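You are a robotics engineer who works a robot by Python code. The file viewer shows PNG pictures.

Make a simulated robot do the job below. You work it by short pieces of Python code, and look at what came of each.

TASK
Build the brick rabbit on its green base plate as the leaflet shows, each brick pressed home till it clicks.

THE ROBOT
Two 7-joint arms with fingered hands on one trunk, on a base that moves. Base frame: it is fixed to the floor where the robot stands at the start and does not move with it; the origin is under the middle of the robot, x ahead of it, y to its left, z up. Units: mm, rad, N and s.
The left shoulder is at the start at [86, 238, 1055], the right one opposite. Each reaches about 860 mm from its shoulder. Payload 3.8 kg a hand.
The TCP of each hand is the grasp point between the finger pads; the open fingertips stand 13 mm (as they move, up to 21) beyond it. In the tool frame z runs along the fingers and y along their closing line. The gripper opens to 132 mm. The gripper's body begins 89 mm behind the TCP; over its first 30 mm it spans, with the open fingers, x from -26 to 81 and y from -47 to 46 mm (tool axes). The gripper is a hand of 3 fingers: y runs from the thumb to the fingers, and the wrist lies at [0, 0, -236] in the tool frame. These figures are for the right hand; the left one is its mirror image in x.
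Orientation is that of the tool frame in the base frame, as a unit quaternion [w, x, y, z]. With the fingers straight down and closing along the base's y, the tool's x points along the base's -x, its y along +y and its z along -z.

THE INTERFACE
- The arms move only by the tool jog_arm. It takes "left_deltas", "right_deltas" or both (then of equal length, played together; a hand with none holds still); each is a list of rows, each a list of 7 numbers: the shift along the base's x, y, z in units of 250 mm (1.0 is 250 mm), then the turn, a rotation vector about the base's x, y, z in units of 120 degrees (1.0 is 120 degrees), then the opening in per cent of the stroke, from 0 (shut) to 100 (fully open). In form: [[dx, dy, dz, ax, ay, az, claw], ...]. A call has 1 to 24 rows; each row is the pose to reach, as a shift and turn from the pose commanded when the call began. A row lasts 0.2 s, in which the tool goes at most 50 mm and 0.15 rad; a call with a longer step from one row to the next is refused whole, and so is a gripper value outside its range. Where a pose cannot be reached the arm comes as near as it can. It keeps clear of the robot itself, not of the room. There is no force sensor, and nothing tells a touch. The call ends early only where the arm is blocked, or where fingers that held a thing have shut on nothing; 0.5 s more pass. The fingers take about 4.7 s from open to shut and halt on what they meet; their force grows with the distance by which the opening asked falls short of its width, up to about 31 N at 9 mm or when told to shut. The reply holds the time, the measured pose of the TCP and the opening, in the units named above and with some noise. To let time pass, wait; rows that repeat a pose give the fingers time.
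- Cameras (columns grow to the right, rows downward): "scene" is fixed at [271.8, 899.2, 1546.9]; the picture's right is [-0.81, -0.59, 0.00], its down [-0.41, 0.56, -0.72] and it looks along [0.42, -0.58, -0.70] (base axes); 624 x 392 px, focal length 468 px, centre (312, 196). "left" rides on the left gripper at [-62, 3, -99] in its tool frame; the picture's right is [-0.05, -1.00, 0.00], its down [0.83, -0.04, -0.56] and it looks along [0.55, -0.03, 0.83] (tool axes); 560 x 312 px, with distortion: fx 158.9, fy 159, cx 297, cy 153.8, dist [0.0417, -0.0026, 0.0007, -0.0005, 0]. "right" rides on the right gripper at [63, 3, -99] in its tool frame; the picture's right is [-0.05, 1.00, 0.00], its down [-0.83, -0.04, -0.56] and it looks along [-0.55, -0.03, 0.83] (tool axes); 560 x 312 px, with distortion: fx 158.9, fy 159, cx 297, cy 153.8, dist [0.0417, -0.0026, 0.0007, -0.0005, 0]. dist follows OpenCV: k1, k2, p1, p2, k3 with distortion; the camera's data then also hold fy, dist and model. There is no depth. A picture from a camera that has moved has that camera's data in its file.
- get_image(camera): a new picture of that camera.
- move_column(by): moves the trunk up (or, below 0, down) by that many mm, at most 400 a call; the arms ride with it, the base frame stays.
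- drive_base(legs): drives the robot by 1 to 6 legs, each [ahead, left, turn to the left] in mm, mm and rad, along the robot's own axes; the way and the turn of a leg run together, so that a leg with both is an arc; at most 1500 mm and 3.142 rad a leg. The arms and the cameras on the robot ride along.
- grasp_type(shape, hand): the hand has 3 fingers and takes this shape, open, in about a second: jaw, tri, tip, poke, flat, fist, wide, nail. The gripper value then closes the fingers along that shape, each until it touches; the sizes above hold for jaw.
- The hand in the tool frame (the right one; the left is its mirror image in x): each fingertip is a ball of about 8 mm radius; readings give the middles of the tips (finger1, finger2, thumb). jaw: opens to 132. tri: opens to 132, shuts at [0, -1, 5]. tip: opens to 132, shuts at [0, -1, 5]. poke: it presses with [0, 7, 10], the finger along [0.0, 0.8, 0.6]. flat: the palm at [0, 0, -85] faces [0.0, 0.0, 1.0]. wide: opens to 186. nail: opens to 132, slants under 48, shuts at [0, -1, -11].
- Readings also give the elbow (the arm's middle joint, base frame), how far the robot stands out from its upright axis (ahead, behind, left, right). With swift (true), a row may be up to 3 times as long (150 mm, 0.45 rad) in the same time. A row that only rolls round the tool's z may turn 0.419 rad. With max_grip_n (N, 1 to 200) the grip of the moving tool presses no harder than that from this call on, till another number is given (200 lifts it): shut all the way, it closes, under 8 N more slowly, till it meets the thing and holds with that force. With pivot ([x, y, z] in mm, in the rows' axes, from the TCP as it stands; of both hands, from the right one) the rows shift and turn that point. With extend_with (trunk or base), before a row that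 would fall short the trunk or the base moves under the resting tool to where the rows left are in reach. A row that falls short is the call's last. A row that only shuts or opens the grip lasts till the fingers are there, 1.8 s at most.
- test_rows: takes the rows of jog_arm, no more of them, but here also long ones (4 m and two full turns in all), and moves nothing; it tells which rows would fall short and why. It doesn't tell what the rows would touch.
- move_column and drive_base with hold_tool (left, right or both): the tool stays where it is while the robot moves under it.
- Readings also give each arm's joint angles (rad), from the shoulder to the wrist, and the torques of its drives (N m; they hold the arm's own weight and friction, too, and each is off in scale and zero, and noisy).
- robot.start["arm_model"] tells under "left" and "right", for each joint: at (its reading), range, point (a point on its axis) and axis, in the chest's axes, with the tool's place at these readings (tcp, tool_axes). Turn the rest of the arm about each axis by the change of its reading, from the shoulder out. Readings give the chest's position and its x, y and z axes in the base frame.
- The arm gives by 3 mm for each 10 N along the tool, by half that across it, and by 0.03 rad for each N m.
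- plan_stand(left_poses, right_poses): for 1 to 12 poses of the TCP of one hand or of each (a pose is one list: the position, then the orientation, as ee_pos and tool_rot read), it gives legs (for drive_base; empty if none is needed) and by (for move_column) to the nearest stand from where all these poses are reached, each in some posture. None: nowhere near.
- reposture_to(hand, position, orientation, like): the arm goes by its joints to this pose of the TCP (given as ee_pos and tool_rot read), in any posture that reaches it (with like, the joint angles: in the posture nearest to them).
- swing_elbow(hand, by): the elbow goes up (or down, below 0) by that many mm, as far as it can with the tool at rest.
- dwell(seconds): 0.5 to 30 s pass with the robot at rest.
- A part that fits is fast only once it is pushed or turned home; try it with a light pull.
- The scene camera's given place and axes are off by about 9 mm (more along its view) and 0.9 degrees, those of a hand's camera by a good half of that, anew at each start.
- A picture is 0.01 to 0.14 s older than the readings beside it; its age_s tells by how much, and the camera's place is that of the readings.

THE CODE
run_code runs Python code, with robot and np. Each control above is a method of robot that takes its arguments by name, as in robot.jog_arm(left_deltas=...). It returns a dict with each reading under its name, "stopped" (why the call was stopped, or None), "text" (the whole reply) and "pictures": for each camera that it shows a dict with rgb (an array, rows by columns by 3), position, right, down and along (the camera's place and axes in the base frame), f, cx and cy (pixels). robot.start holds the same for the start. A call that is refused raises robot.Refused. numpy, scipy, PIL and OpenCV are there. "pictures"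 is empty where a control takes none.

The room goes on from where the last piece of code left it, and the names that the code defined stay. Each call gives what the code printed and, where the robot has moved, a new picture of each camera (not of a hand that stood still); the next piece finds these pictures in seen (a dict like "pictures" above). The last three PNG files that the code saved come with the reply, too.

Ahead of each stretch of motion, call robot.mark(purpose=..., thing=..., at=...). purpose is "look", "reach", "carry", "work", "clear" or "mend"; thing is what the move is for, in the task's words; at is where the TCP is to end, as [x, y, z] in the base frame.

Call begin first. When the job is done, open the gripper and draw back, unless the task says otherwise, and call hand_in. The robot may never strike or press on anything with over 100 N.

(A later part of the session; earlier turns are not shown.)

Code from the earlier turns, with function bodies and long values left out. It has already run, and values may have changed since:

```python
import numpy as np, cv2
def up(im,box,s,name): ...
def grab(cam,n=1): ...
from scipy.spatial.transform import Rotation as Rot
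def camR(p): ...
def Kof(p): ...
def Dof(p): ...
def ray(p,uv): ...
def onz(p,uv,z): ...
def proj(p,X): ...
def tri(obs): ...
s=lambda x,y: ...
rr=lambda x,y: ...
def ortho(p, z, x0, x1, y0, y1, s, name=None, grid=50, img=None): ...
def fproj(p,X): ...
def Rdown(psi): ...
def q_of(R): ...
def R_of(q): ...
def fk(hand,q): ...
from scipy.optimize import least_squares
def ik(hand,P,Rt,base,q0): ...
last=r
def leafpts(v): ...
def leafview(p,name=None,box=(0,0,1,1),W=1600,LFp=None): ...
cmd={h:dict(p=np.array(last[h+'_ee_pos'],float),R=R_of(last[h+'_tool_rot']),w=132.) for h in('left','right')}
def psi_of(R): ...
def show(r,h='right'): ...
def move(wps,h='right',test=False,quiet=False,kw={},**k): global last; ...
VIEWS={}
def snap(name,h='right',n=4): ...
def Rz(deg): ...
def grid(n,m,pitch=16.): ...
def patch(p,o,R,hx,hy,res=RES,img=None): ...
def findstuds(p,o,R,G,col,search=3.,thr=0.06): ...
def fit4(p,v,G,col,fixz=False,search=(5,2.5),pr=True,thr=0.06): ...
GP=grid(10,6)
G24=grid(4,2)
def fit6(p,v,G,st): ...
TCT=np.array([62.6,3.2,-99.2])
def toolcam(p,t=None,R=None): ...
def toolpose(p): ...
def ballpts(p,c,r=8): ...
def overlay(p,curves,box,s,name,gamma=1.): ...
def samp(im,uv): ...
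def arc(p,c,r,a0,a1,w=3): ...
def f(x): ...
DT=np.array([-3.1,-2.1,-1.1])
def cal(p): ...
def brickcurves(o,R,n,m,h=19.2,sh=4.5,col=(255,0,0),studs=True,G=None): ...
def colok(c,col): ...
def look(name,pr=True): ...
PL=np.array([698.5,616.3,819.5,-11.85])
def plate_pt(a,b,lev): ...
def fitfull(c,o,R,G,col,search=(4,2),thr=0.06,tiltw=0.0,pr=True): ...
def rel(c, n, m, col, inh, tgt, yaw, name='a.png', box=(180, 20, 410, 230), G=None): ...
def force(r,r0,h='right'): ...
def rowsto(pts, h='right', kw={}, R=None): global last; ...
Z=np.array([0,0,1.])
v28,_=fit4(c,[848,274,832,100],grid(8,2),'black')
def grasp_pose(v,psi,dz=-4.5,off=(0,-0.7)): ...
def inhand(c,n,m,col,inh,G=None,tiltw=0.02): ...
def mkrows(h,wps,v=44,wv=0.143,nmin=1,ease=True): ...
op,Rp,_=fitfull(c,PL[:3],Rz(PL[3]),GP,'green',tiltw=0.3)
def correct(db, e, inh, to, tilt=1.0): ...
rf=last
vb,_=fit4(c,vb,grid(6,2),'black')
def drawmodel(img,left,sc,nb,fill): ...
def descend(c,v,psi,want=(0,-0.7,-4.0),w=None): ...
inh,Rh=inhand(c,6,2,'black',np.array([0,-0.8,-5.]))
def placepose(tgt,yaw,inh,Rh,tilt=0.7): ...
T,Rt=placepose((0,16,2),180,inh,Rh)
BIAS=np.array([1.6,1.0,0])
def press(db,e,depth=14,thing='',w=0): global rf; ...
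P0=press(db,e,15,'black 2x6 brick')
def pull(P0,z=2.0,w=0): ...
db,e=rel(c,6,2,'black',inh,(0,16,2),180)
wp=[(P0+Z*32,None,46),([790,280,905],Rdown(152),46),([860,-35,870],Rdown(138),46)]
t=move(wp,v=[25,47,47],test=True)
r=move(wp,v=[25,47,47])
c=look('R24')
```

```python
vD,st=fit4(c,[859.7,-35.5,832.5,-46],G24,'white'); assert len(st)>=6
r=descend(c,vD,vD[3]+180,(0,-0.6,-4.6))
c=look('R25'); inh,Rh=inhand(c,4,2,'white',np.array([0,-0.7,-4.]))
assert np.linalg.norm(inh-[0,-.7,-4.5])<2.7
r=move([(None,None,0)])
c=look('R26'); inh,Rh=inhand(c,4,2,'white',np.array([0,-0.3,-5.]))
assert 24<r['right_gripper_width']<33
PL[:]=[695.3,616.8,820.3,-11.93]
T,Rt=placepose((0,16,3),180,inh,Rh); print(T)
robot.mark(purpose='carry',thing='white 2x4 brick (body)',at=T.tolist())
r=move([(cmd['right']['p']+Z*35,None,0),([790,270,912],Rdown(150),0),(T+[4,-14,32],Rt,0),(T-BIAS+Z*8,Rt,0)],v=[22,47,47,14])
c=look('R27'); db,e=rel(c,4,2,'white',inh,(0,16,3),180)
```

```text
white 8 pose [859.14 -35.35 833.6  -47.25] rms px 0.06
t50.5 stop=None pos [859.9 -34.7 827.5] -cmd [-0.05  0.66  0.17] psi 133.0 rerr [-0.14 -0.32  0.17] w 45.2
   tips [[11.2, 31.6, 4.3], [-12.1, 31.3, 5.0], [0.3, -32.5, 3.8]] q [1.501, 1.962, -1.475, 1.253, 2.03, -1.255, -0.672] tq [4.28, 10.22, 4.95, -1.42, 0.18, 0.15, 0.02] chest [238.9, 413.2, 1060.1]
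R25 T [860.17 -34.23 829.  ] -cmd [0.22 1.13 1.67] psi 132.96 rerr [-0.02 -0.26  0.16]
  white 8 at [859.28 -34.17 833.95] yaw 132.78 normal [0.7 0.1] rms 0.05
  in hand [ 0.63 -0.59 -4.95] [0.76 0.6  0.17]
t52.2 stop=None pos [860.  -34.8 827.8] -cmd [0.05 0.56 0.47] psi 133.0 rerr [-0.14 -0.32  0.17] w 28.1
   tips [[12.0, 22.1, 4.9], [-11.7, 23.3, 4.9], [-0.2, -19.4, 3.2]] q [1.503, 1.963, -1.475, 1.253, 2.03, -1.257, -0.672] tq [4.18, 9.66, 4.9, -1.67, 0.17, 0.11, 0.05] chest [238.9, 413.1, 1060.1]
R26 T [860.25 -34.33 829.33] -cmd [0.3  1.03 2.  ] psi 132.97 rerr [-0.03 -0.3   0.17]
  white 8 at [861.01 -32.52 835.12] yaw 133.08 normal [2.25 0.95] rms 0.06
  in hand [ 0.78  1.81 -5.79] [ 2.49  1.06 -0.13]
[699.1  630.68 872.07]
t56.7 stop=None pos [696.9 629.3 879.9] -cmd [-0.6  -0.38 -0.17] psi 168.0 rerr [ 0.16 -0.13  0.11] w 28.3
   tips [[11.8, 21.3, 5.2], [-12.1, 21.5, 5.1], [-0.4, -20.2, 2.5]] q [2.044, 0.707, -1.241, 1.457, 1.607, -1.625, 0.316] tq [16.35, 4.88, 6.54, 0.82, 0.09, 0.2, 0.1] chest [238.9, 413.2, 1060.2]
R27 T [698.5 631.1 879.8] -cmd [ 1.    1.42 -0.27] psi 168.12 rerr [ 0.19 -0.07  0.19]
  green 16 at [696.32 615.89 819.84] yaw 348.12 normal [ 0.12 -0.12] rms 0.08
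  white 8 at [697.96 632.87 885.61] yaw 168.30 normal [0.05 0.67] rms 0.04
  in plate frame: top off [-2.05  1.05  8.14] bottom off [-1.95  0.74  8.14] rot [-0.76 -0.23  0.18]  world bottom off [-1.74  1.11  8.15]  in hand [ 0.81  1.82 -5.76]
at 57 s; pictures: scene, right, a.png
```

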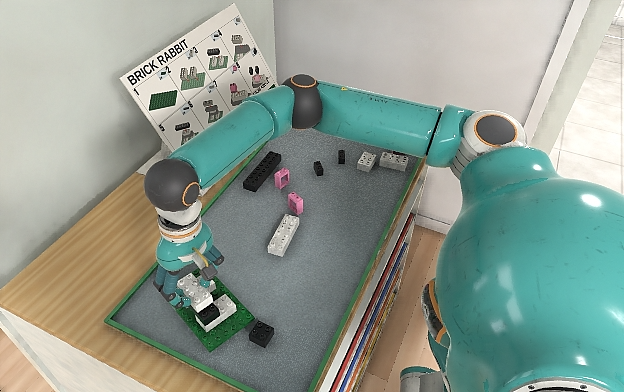

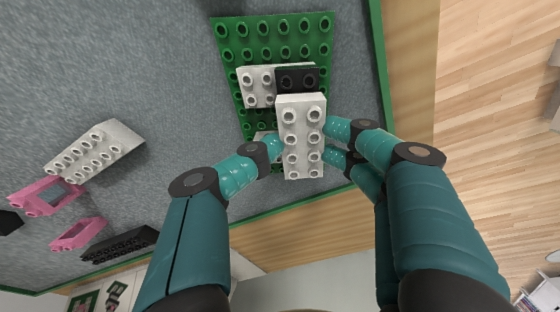

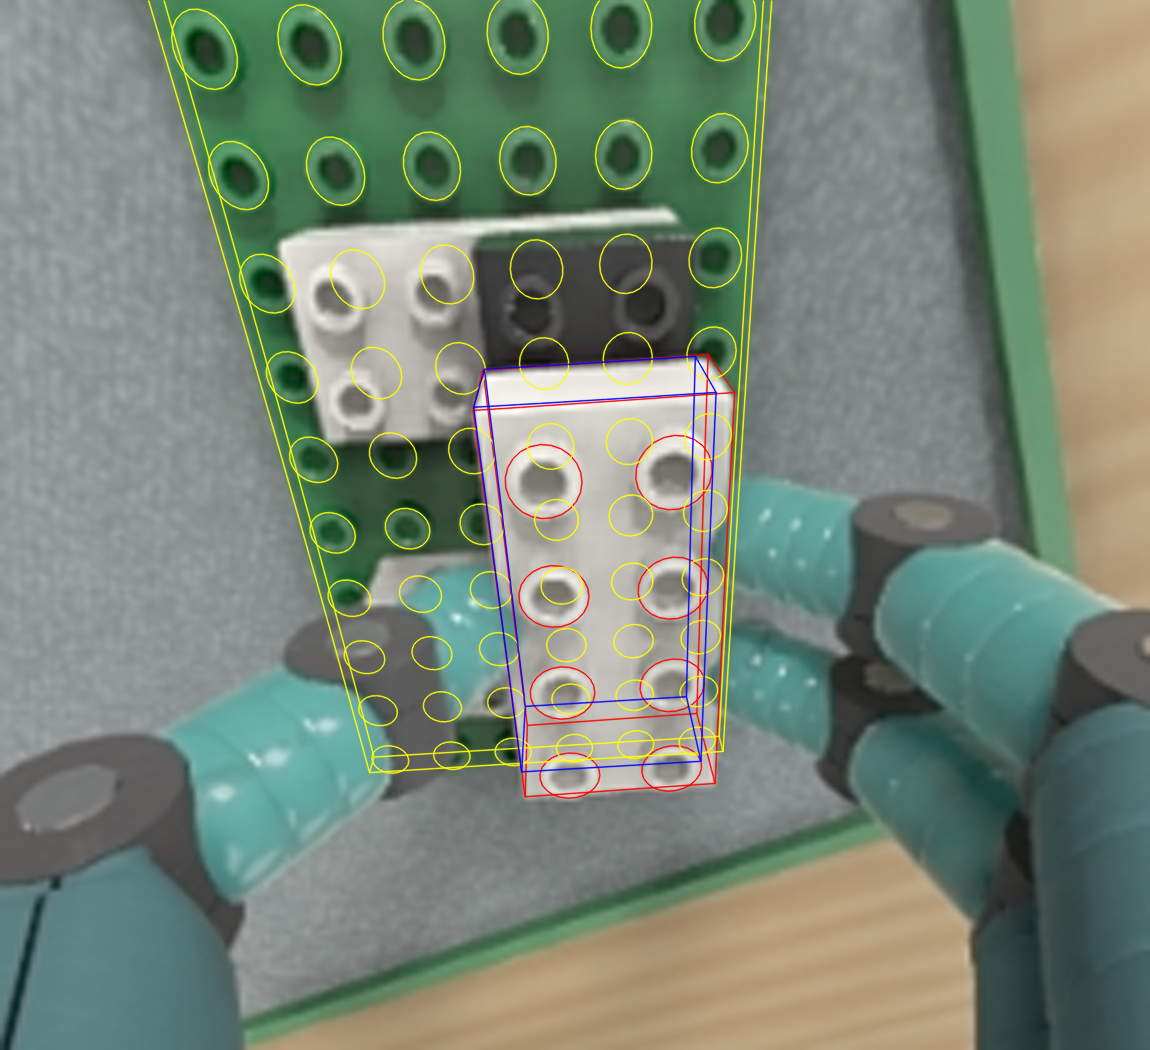

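```python
BUILT=[(32,0,1,2,4,'white',1),(-32,0,1,2,4,'white',1),(0,16,2,6,2,'black',1)]  # a,b,top level,n,m,colour,height
def hidden(cam,X,boxes):
    for o,R,lo,hi in boxes:
        a=R.T@(cam-o); b=R.T@(X-o); d=b-a; d[np.abs(d)<1e-9]=1e-9
        t0=(lo-a)/d;t1=(hi-a)/d; tn=np.minimum(t0,t1).max(); tf=np.maximum(t0,t1).min()
        if tn<tf and tn<0.995 and tf>0: return True
    return False
def fitasm(c,held=None,search=(4,2),pr=True):
    o=PL[:3].copy();R=Rz(PL[3]); groups=[(GP,'green')]+[(grid(n,m)+[a,b,19.2*l],col) for a,b,l,n,m,col,h in BUILT]
    for s_ in search:
        boxes=[(o+R@[a,b,19.2*l],R,np.array([-8*n,-8*m,-4.5-19.2*h]),np.array([8*n,8*m,-3])) for a,b,l,n,m,col,h in BUILT]+([held] if held else [])
        X=[];U=[];cols=[]
        for G,col in groups:
            G=np.array([g for g in G if not any(hidden(c['position'],o+R@(g+dd),boxes) for dd in([4.7,0,0],[-4.7,0,0],[0,4.7,0],[0,-4.7,0]))])
            for k,uv,sc in findstuds(c,o,R,G,col,s_): X.append(G[k]);U.append(uv);cols.append(col[0])
        X=np.array(X);U=np.array(U);cols=np.array(cols)
        for it in range(2):
            def f(x):
                Rn=Rot.from_rotvec(np.radians(x[3:])).as_matrix()@R
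                return np.r_[(fproj(c,x[:3]+X@Rn.T)-U).ravel(),0.4*np.degrees(Rn[:2,2])]
            so=least_squares(f,np.r_[o,0,0,0],loss='soft_l1',f_scale=0.3); e=np.linalg.norm(so.fun[:-2].reshape(-1,2),axis=1); k=e<0.6; X=X[k];U=U[k];cols=cols[k]
        o=so.x[:3]; R=Rot.from_rotvec(np.radians(so.x[3:])).as_matrix()@R
    if pr: print('  asm',''.join(cols),'at',o,'yaw %.2f'%psi_of(R),'normal',np.degrees(R[:2,2]),'rms %.2f'%np.sqrt(np.mean(so.fun[:-2]**2)))
    return o,R
def asmcurves(op,Rp):
    cv=brickcurves(op,Rp,10,6,6.4,col=(255,255,0),studs=False)
    for a,b,l,n,m,col,h in BUILT: cv+=brickcurves(op+Rp@[a,b,19.2*l],Rp,n,m,19.2*h,col=(255,255,0),studs=False)[::3]
    return cv
def rel(c,n,m,col,inh,tgt,yaw,name='a.png',box=(180,0,410,220),G=None,h=19.2,Rh=None):
    global op,Rp,ob,Rb
    if Rh is None: ob,Rb,_=fitfull(c,c['T']+c['RT']@inh,c['RT']@np.diag([1,-1,-1.]),grid(n,m) if G is None else G,col,tiltw=0.02)
    else: ob,Rb=c['T']+c['RT']@inh,c['RT']@Rh
    op,Rp=fitasm(c,(ob,Rb,np.array([-8*n,-8*m,-4.5-h]),np.array([8*n,8*m,-3])))
    d=Rp.T@(ob-op)-[tgt[0],tgt[1],19.2*tgt[2]]; Rr=Rp.T@Rb@Rz(-yaw); e=np.degrees(Rot.from_matrix(Rr).as_rotvec())
    db=d+Rr@[0,0,-h-4.5]+[0,0,h+4.5]
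    print('  in plate frame: top off',d,'bottom off',db,'rot',e,' in hand',c['RT'].T@(ob-c['T']))
    cv=asmcurves(op,Rp)+brickcurves(ob,Rb,n,m,h,G=G)+brickcurves(op+Rp@[tgt[0],tgt[1],19.2*tgt[2]],Rp@Rz(yaw),n,m,h,col=(0,0,255),studs=False)
    overlay(c,cv,box,5,name,0.7)
    return Rp@db,Rp@e
db,e=rel(c,4,2,'white',inh,(0,16,3),180)
P0=correct(db,e,inh,5.5,0.5)
c=look('R28'); db,e=rel(c,4,2,'white',inh,(0,16,3),180)
assert np.linalg.norm(db[:2])<1.3
P0=press(db,e,15,'white 2x4 brick (body)')
c=look('R29'); db,e=rel(c,4,2,'white',inh,(0,16,3),180)
```

```text
white 8 at [697.96 632.87 885.61] yaw 168.30 normal [0.05 0.67] rms 0.04
  asm gggggggggggggggwwwbb at [696.29 615.87 819.91] yaw 348.08 normal [-0.08  0.09] rms 0.10
  in plate frame: top off [-1.76  0.89  8.12] bottom off [-1.77  0.64  8.13] rot [-0.59  0.01  0.22]  in hand [ 0.81  1.82 -5.76]
t57.2 stop=None pos [698.2 629.3 877.8] -cmd [-0.88  0.72  0.36] psi 167.6 rerr [-0.24 -0.04 -0.13] w 27.8
   tips [[11.8, 21.3, 5.2], [-12.1, 21.5, 5.1], [-0.4, -20.2, 2.5]] q [2.039, 0.712, -1.241, 1.463, 1.606, -1.621, 0.323] tq [16.48, 4.65, 6.54, 0.81, 0.11, 0.18, 0.1] chest [239.0, 413.1, 1060.2]
R28 T [697.88 630.02 877.59] -cmd [-1.2   1.44  0.15] psi 167.51 rerr [-0.11  0.1  -0.2 ]
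  white 8 at [697.35 631.39 883.14] yaw 167.68 normal [-0.34  0.42] rms 0.04
  asm gggggggggggggggwwwbb at [694.62 616.2  819.66] yaw 347.79 normal [-0.03 -0.08] rms 0.12
  in plate frame: top off [-0.53 -0.49  5.86] bottom off [-0.36 -0.66  5.86] rot [-0.42 -0.41 -0.12]  in hand [ 0.74  1.4  -5.52]
t58.6 stop=None pos [700.4 629.9 874.9] -cmd [ 0.93  0.86 18.32] psi 167.6 rerr [ 0.31 -0.33 -0.22] w 29.4
   tips [[12.2, 22.5, 3.5], [-11.9, 22.2, 4.2], [-0.4, -20.2, 2.5]] q [2.025, 0.71, -1.237, 1.459, 1.588, -1.609, 0.318] tq [0.92, -1.28, -3.8, 1.55, 0.39, 1.17, 0.09] chest [237.0, 411.5, 1060.0]
F [ -0.69   5.46 -34.49]
R29 T [700.57 629.4  873.33] -cmd [ 1.1   0.36 16.75] psi 167.57 rerr [ 0.59 -0.35 -0.22]
  white 8 at [700.21 630.75 880.8 ] yaw 167.76 normal [-0.14 -0.19] rms 0.07
  asm gggggggggggggggwwwwbb at [695.14 615.52 818.75] yaw 348.07 normal [-0.05 -0.04] rms 0.11
  in plate frame: top off [1.84 0.   4.44] bottom off [1.87 0.07 4.44] rot [ 0.17 -0.06 -0.31]  in hand [ 0.52  1.59 -7.42]
at 59 s; pictures: scene, right, a.png
```

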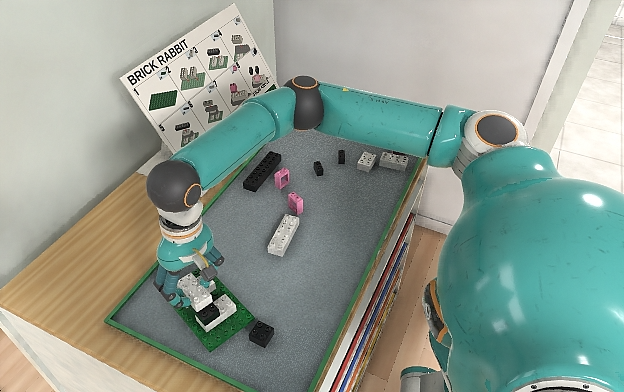

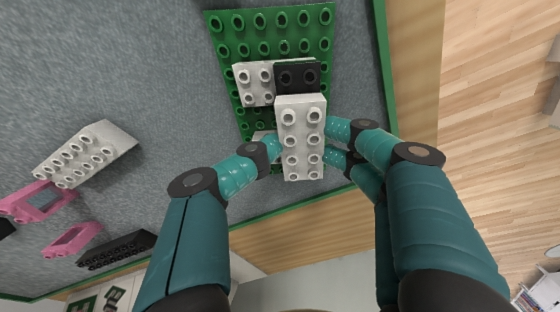

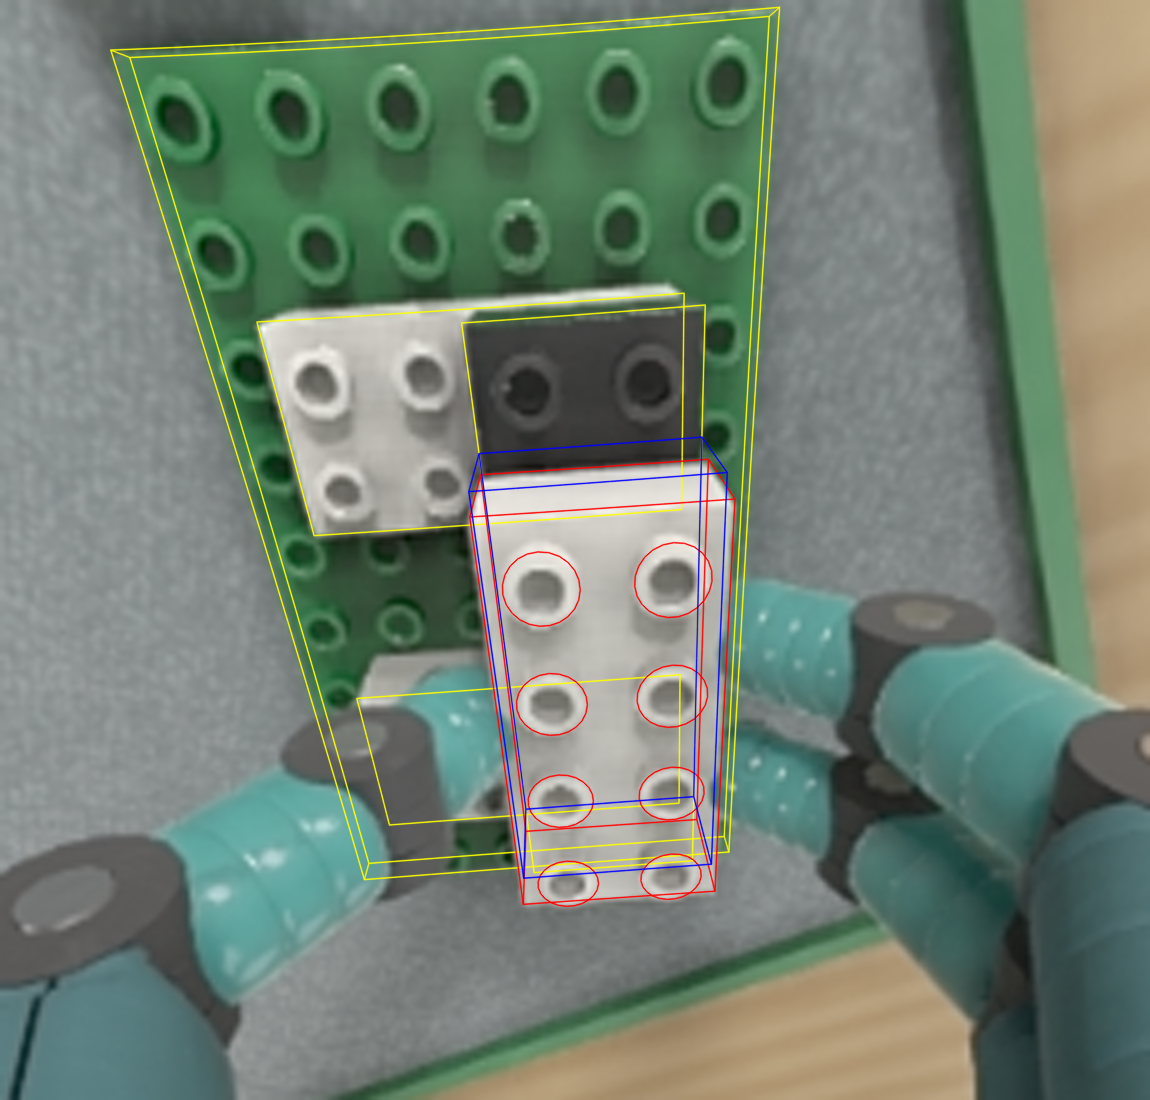

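```python
robot.mark(purpose='mend',thing='white 2x4 brick (body)',at=P0.tolist())
P1=P0-db*[0.9,0.9,0]
r=rowsto([(P0+Z*-6,0),(P0+Z*3,0),(P1+Z*4.5,0),(P1+Z*2.5,0),(P1+Z*0,0)]); P0=P1
c=look('R30'); db,e=rel(c,4,2,'white',inh,(0,16,3),180)
```

```text
t60.0 stop=None pos [697.9 629.2 875.4] -cmd [ 0.08 -0.13  3.82] psi 167.7 rerr [-0.14 -0.17 -0.11] w 29.1
   tips [[11.8, 22.2, 5.2], [-12.0, 22.9, 4.9], [-0.4, -20.2, 2.5]] q [2.028, 0.707, -1.234, 1.463, 1.592, -1.621, 0.323] tq [13.05, 2.95, 5.11, 0.84, 0.31, 0.45, 0.14] chest [239.4, 413.5, 1060.2]
R30 T [698.29 630.44 874.96] -cmd [0.48 1.11 3.38] psi 167.65 rerr [ 0.1  -0.01 -0.15]
  white 8 at [697.96 632.33 881.29] yaw 168.01 normal [-0.36  0.78] rms 0.08
  asm gggggggggggggggwwwwbb at [694.82 616.06 820.23] yaw 347.90 normal [-0.09  0.03] rms 0.13
  in plate frame: top off [-0.23  0.56  3.46] bottom off [-0.06  0.28  3.46] rot [-0.67 -0.41  0.1 ]  in hand [ 0.65  2.02 -6.27]
at 60 s; pictures: scene, a.png
```

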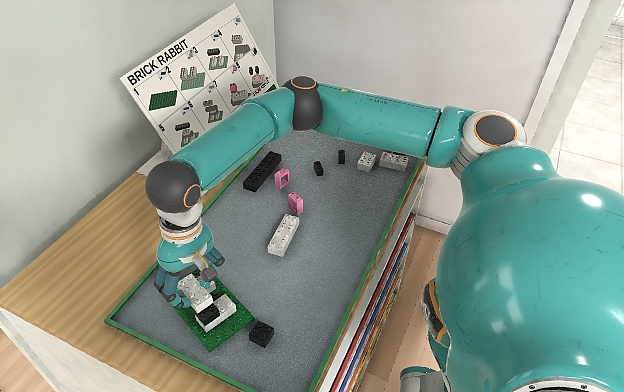

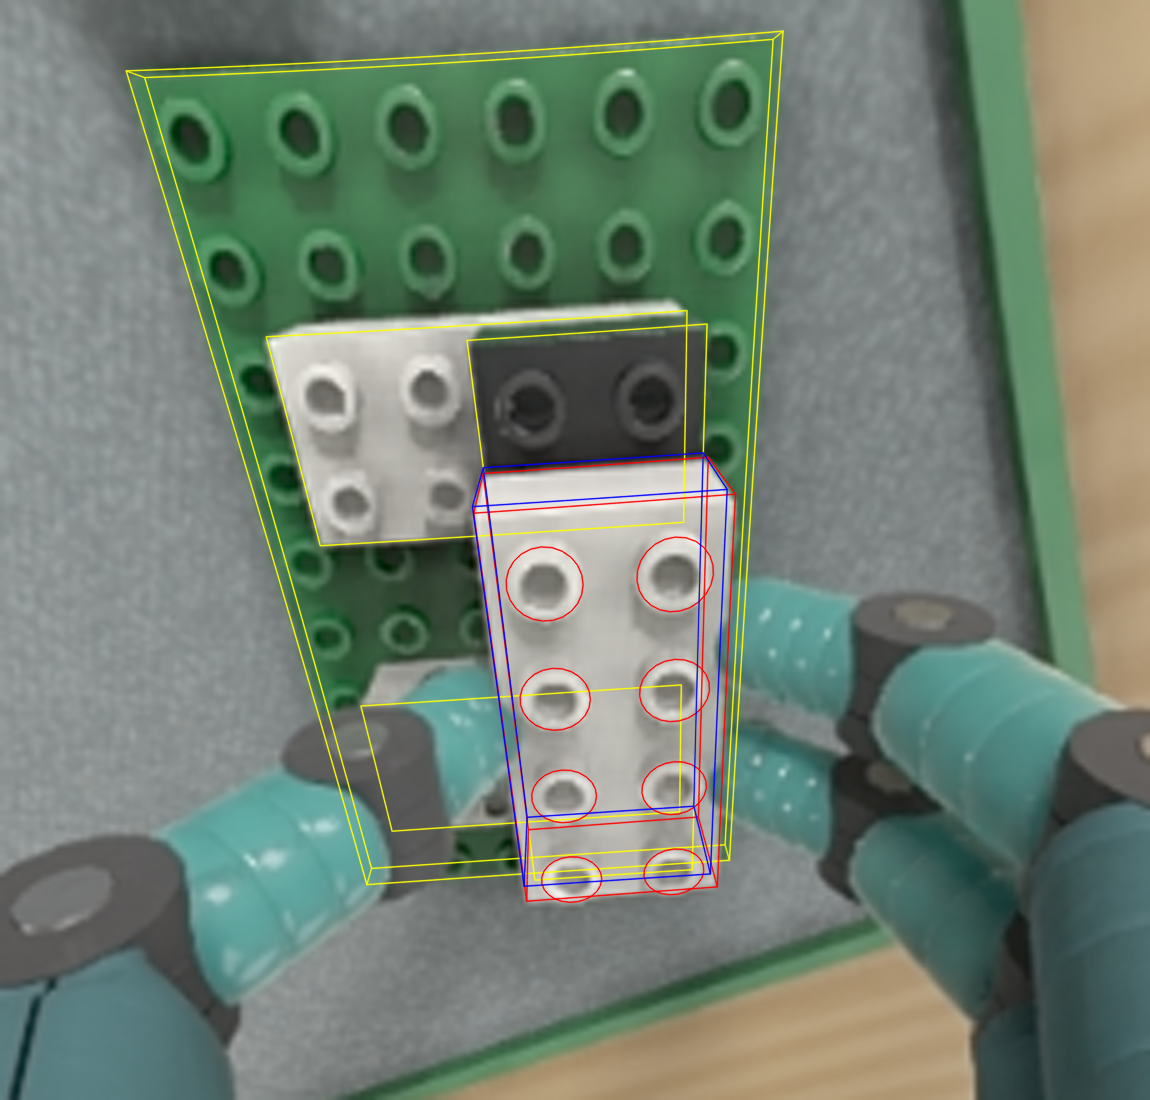

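```python
def push(P0,depth,thing,w=0):
    robot.mark(purpose='work',thing=thing,at=P0.tolist()); z0=(cmd['right']['p']-P0)[2]
    n=max(1,int(np.ceil((z0+depth)/4.5))); rowsto([(P0+Z*z,w) for z in np.linspace(z0,-depth,n+1)[1:]]); print('F',force(last,rf))
push(P0,15,'white 2x4 brick (body)')
c=look('R31'); db,e=rel(c,4,2,'white',inh,(0,16,3),180)
```

```text
t61.1 stop=None pos [699.1 629.  870.6] -cmd [ 1.28 -0.33 14.02] psi 167.7 rerr [ 0.42 -0.35 -0.11] w 29.5
   tips [[11.9, 22.5, 4.0], [-11.9, 22.1, 4.0], [-0.4, -20.2, 2.5]] q [2.016, 0.707, -1.232, 1.466, 1.578, -1.609, 0.323] tq [5.3, 0.01, -0.94, 0.78, 0.11, 0.93, 0.09] chest [237.6, 412.8, 1059.8]
F [  0.31   4.29 -25.18]
R31 T [697.87 631.12 869.16] -cmd [ 0.05  1.79 12.58] psi 167.62 rerr [ 0.57 -0.29 -0.18]
  white 8 at [697.56 632.75 876.44] yaw 167.96 normal [-0.14  0.29] rms 0.03
  asm gggggggggggggggwwwwbb at [694.28 616.72 818.73] yaw 347.86 normal [0.03 0.04] rms 0.13
  in plate frame: top off [-0.19  0.31  0.13] bottom off [-0.1   0.22  0.13] rot [-0.22 -0.22  0.1 ]  in hand [ 0.54  1.85 -7.21]
at 61 s; pictures: scene, right, a.png
```

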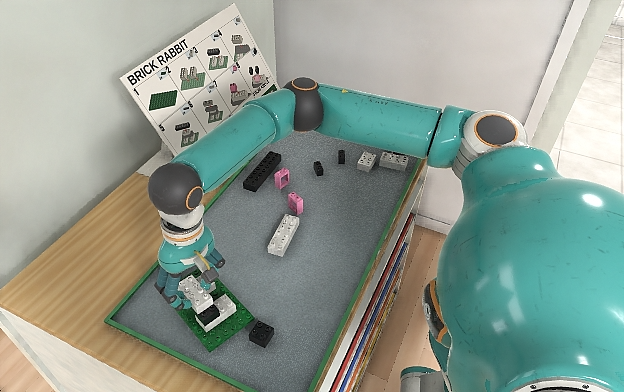

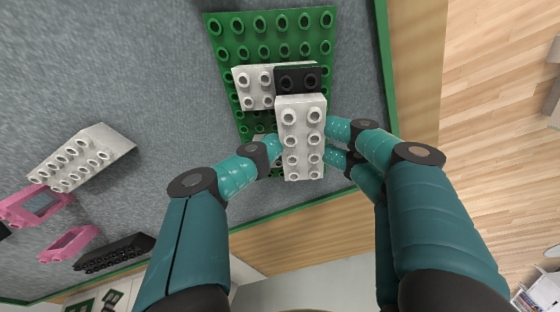

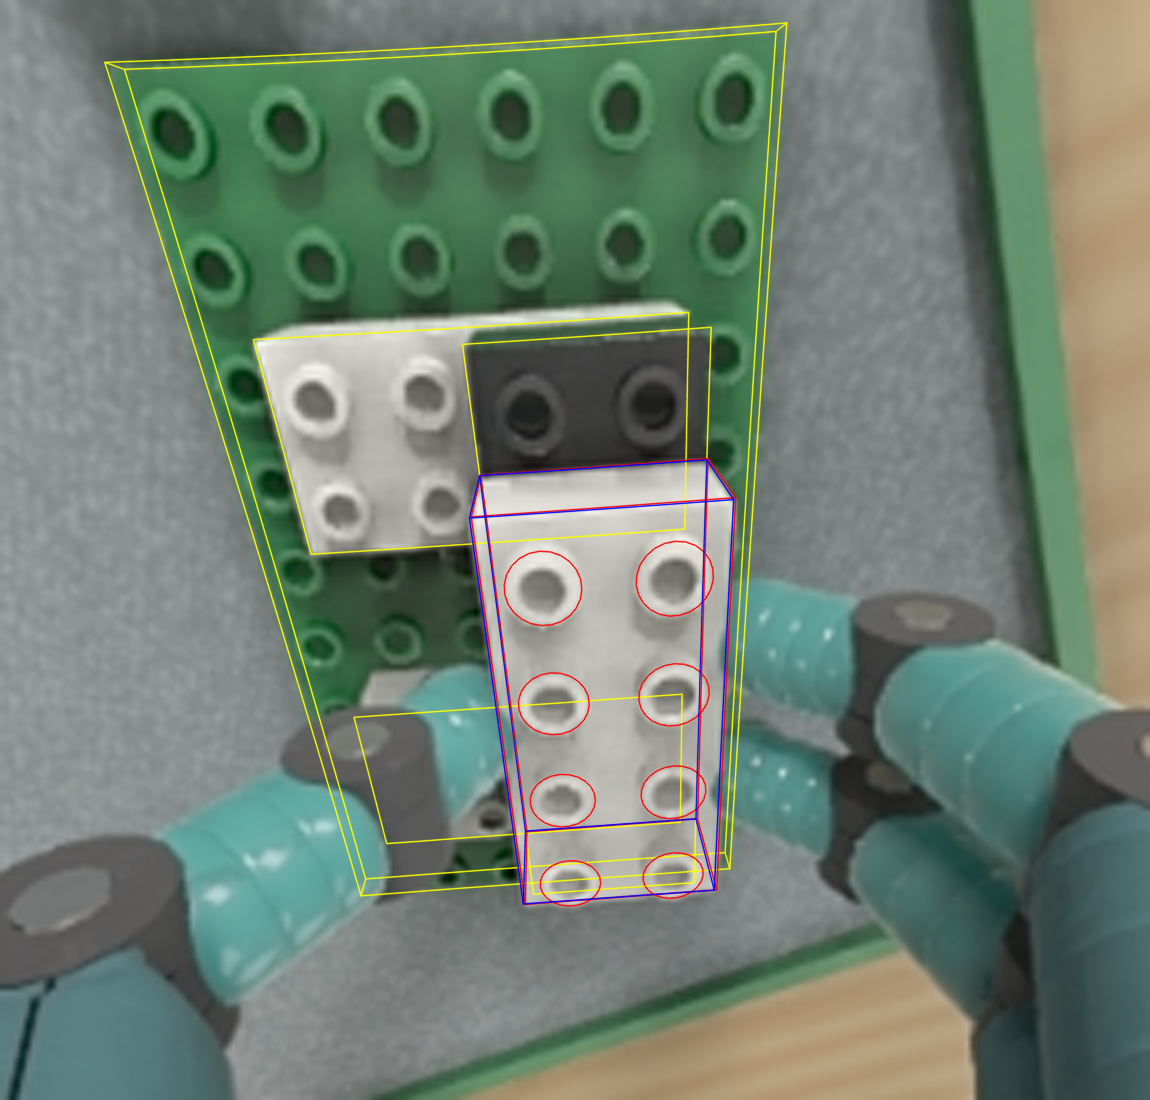

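```python
q=toolcam(VIEWS['R18'],TCT+DT)
def onx(q,uv,x):
    d=ray(q,uv); return q['position']+d*((x-q['position'][0])/d[:,0])[:,None]
f4=lambda x,y:(130+x/4-.5,y/4-.5)
for xx in(21,22.5): print('finger',xx,'\n',onx(q,[f4(991,491),f4(1051,503),f4(931,497),f4(1222,617),f4(1112,610)],xx))
for xx in(9.5,11): print('thumb',xx,'\n',onx(q,[f4(422,594),f4(363,610),f4(481,585),f4(190,735),f4(80,775),f4(293,715)],xx))
c=cal(VIEWS['R13']); ortho(c,847,690,900,230,360,6,'b.png',20)
c=cal(VIEWS['R10']); ortho(c,847,690,900,230,360,6,'c.png',20);
```

```text
finger 21 
 [[ 21.    45.   -13.67]
 [ 21.    50.86 -18.67]
 [ 21.    36.29 -14.65]
 [ 21.    53.48 -46.71]
 [ 21.    44.32 -44.75]]
finger 22.5 
 [[ 22.5   43.29 -17.04]
 [ 22.5   48.92 -21.85]
 [ 22.5   34.92 -17.99]
 [ 22.5   51.43 -48.8 ]
 [ 22.5   42.64 -46.92]]
thumb 9.5 
 [[  9.5  -40.03 -16.19]
 [  9.5  -47.53 -20.13]
 [  9.5  -31.39 -14.2 ]
 [  9.5  -56.87 -45.69]
 [  9.5  -64.96 -51.14]
 [  9.5  -46.49 -43.04]]
thumb 11 
 [[ 11.   -38.79 -18.72]
 [ 11.   -46.08 -22.54]
 [ 11.   -30.42 -16.78]
 [ 11.   -55.14 -47.33]
 [ 11.   -62.98 -52.61]
 [ 11.   -45.06 -44.75]]
at 61 s; pictures: b.png, c.png
```

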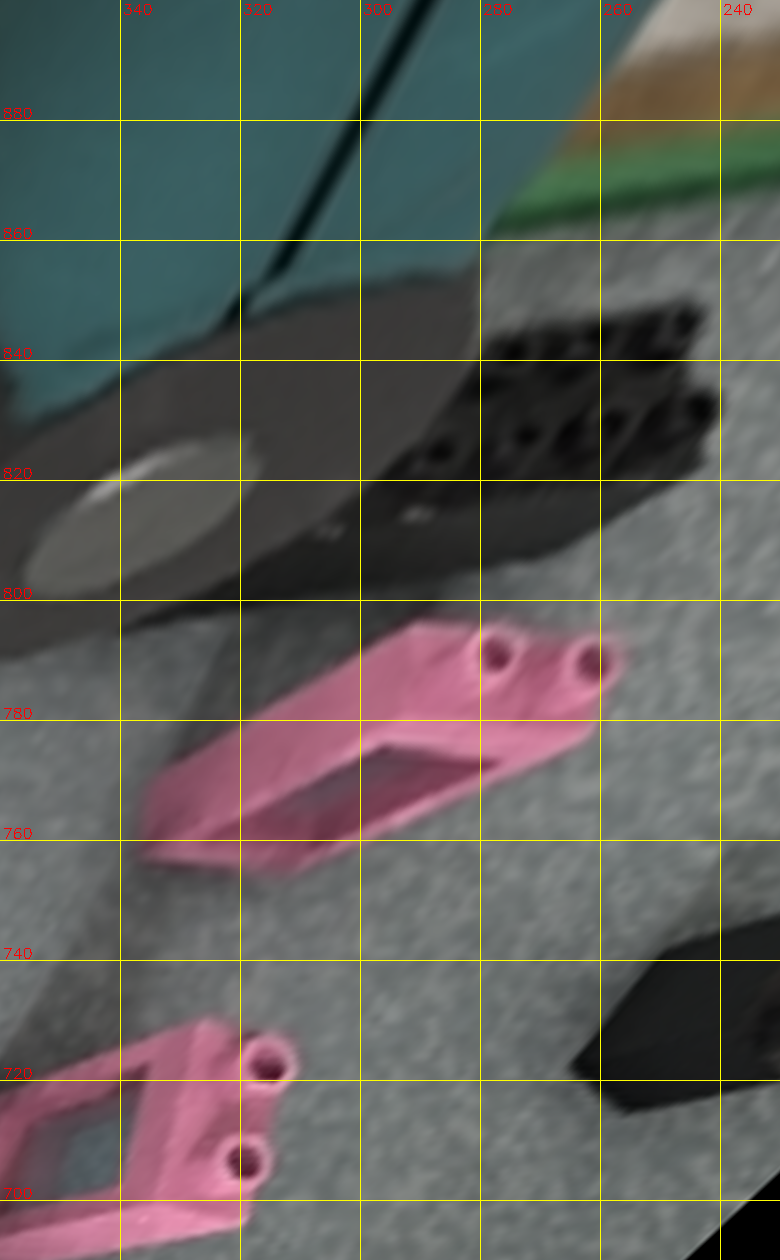

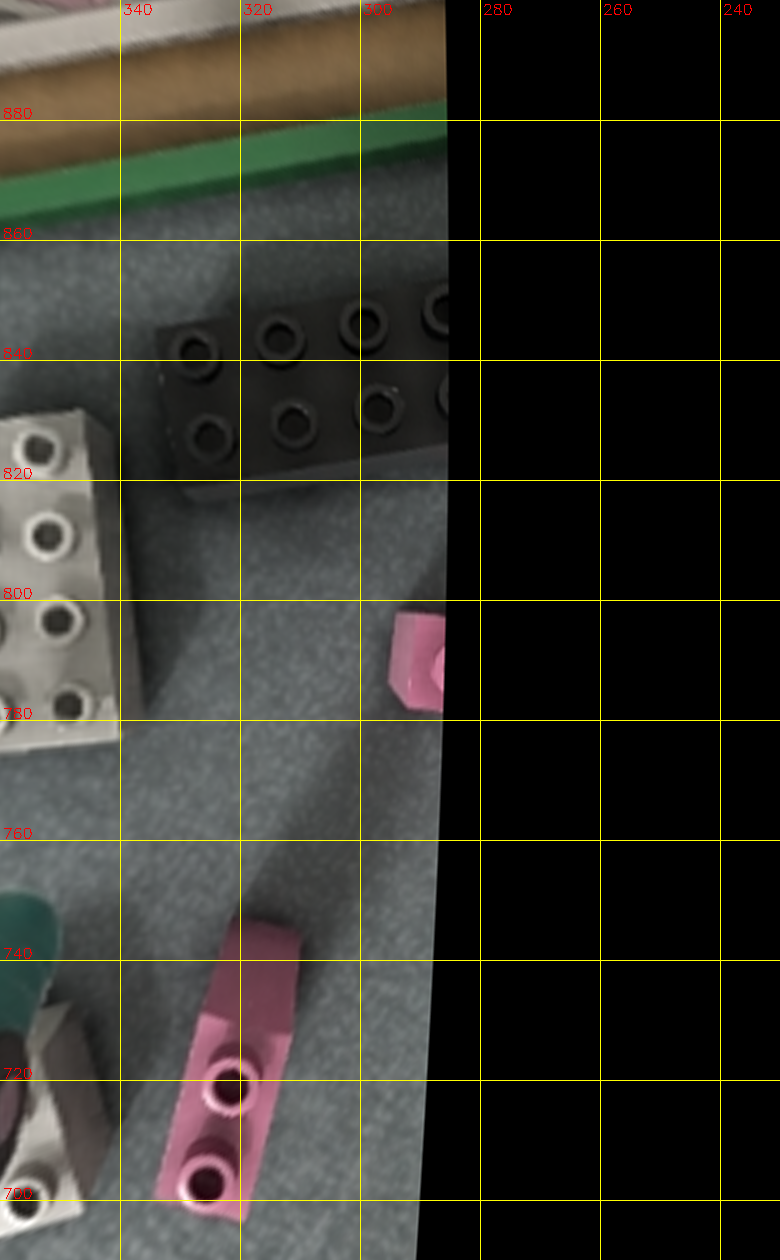

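```python
r=pull(P0,2.0)
c=look('R32'); db,e=rel(c,4,2,'white',inh,(0,16,3),180)
assert abs(db[2])<0.7
BUILT.append((0,16,3,4,2,'white',1))
robot.mark(purpose='clear',thing='white 2x4 brick (body)',at=(P0+Z*30).tolist())
r=rowsto([(P0+Z*-1.2,0),(P0+Z*-1.2,42)])
wp=[(P0+Z*30,None,42),([840,290,885],Rdown(102),42),([846.5,270,868],Rdown(99.75),42)]
t=move(wp,v=[25,47,30],test=True)
assert 'every row' in t['text']
robot.mark(purpose='reach',thing='black 2x8 brick',at=[847,270,828])
r=move(wp,v=[25,47,30])
c=look('R33'); v28,st=fit4(c,v28,grid(8,2),'black'); ve1,_=fit4(c,[789,277,852,86],grid(2,1),'pink'); print(c['RT'].T@(v28[:3]-c['T']),c['RT'].T@(ve1[:3]-c['T']))
overlay(c,brickcurves(v28[:3],Rz(v28[3]),8,2)+brickcurves(ve1[:3],Rz(ve1[3]),2,1,38.4),(100,0,460,280),4,'b.png',0.7); leafview(c,'c.png',(0.1,0.55,1.08,1.05),1600);
```

```text
t62.1 stop=None pos [697.9 628.9 874.1] -cmd [ 0.08 -0.43  0.52] psi 167.6 rerr [-0.12 -0.06 -0.22] w 29.2
   tips [[12.2, 22.1, 5.2], [-12.8, 23.1, 4.8], [-0.4, -20.2, 2.5]] q [2.021, 0.709, -1.227, 1.466, 1.588, -1.625, 0.325] tq [17.11, 3.91, 6.83, 0.96, 0.17, 0.09, 0.04] chest [240.0, 413.2, 1060.0]
R32 T [698.99 630.48 873.16] -cmd [ 1.17  1.15 -0.42] psi 167.57 rerr [ 0.11 -0.02 -0.24]
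  white 8 at [698.57 632.37 879.18] yaw 167.77 normal [-0.19  1.05] rms 0.05
  asm gggggggggggggggwwwwbb at [695.52 615.61 821.67] yaw 347.65 normal [-0.28  0.74] rms 0.12
  in plate frame: top off [-0.17  0.36  0.1 ] bottom off [-0.18  0.23  0.1 ] rot [-0.33  0.02  0.12]  in hand [ 0.74  1.99 -5.96]
t63.6 stop=None pos [698.  628.6 870.6] -cmd [ 0.18 -0.73  0.22] psi 167.6 rerr [-0.12 -0.06 -0.22] w 41.3
   tips [[12.1, 28.7, 5.2], [-12.1, 28.7, 5.2], [-0.7, -28.4, 4.0]] q [2.016, 0.707, -1.23, 1.466, 1.583, -1.621, 0.325] tq [16.46, 3.44, 6.49, 0.88, 0.1, 0.2, 0.1] chest [239.9, 413.3, 1060.1]
12 every row is in reach
right fingertips at the last pose, as now bent (base frame): [[874.0, 286.0, 864.0], [878.0, 263.0, 864.0], [819.0, 265.0, 865.0]]
t66.6 stop=None pos [845.8 269.6 868.3] -cmd [-0.7 -0.4  0.3] psi 99.8 rerr [-0.16 -0.01  0.07] w 41.9
   tips [[12.1, 28.7, 5.2], [-12.1, 28.7, 5.2], [-0.4, -29.7, 4.0]] q [1.751, 1.609, -1.218, 1.662, 1.737, -1.522, 0.785] tq [10.96, 6.1, 6.4, 0.12, 0.12, 0.03, 0.09] chest [240.3, 413.3, 1059.1]
R33 T [846.69 269.83 867.25] -cmd [ 0.19 -0.17 -0.75] psi 99.72 rerr [-0.02 -0.21 -0.03]
black 16 pose [846.32 276.53 832.72  99.87] rms px 0.10
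pink 2 pose [786.35 278.41 850.9   83.02] rms px 0.00
[ 6.7   0.64 34.52] [ 18.67 -58.08  16.12]
at 67 s; pictures: scene, right, a.png, b.png, c.png
```

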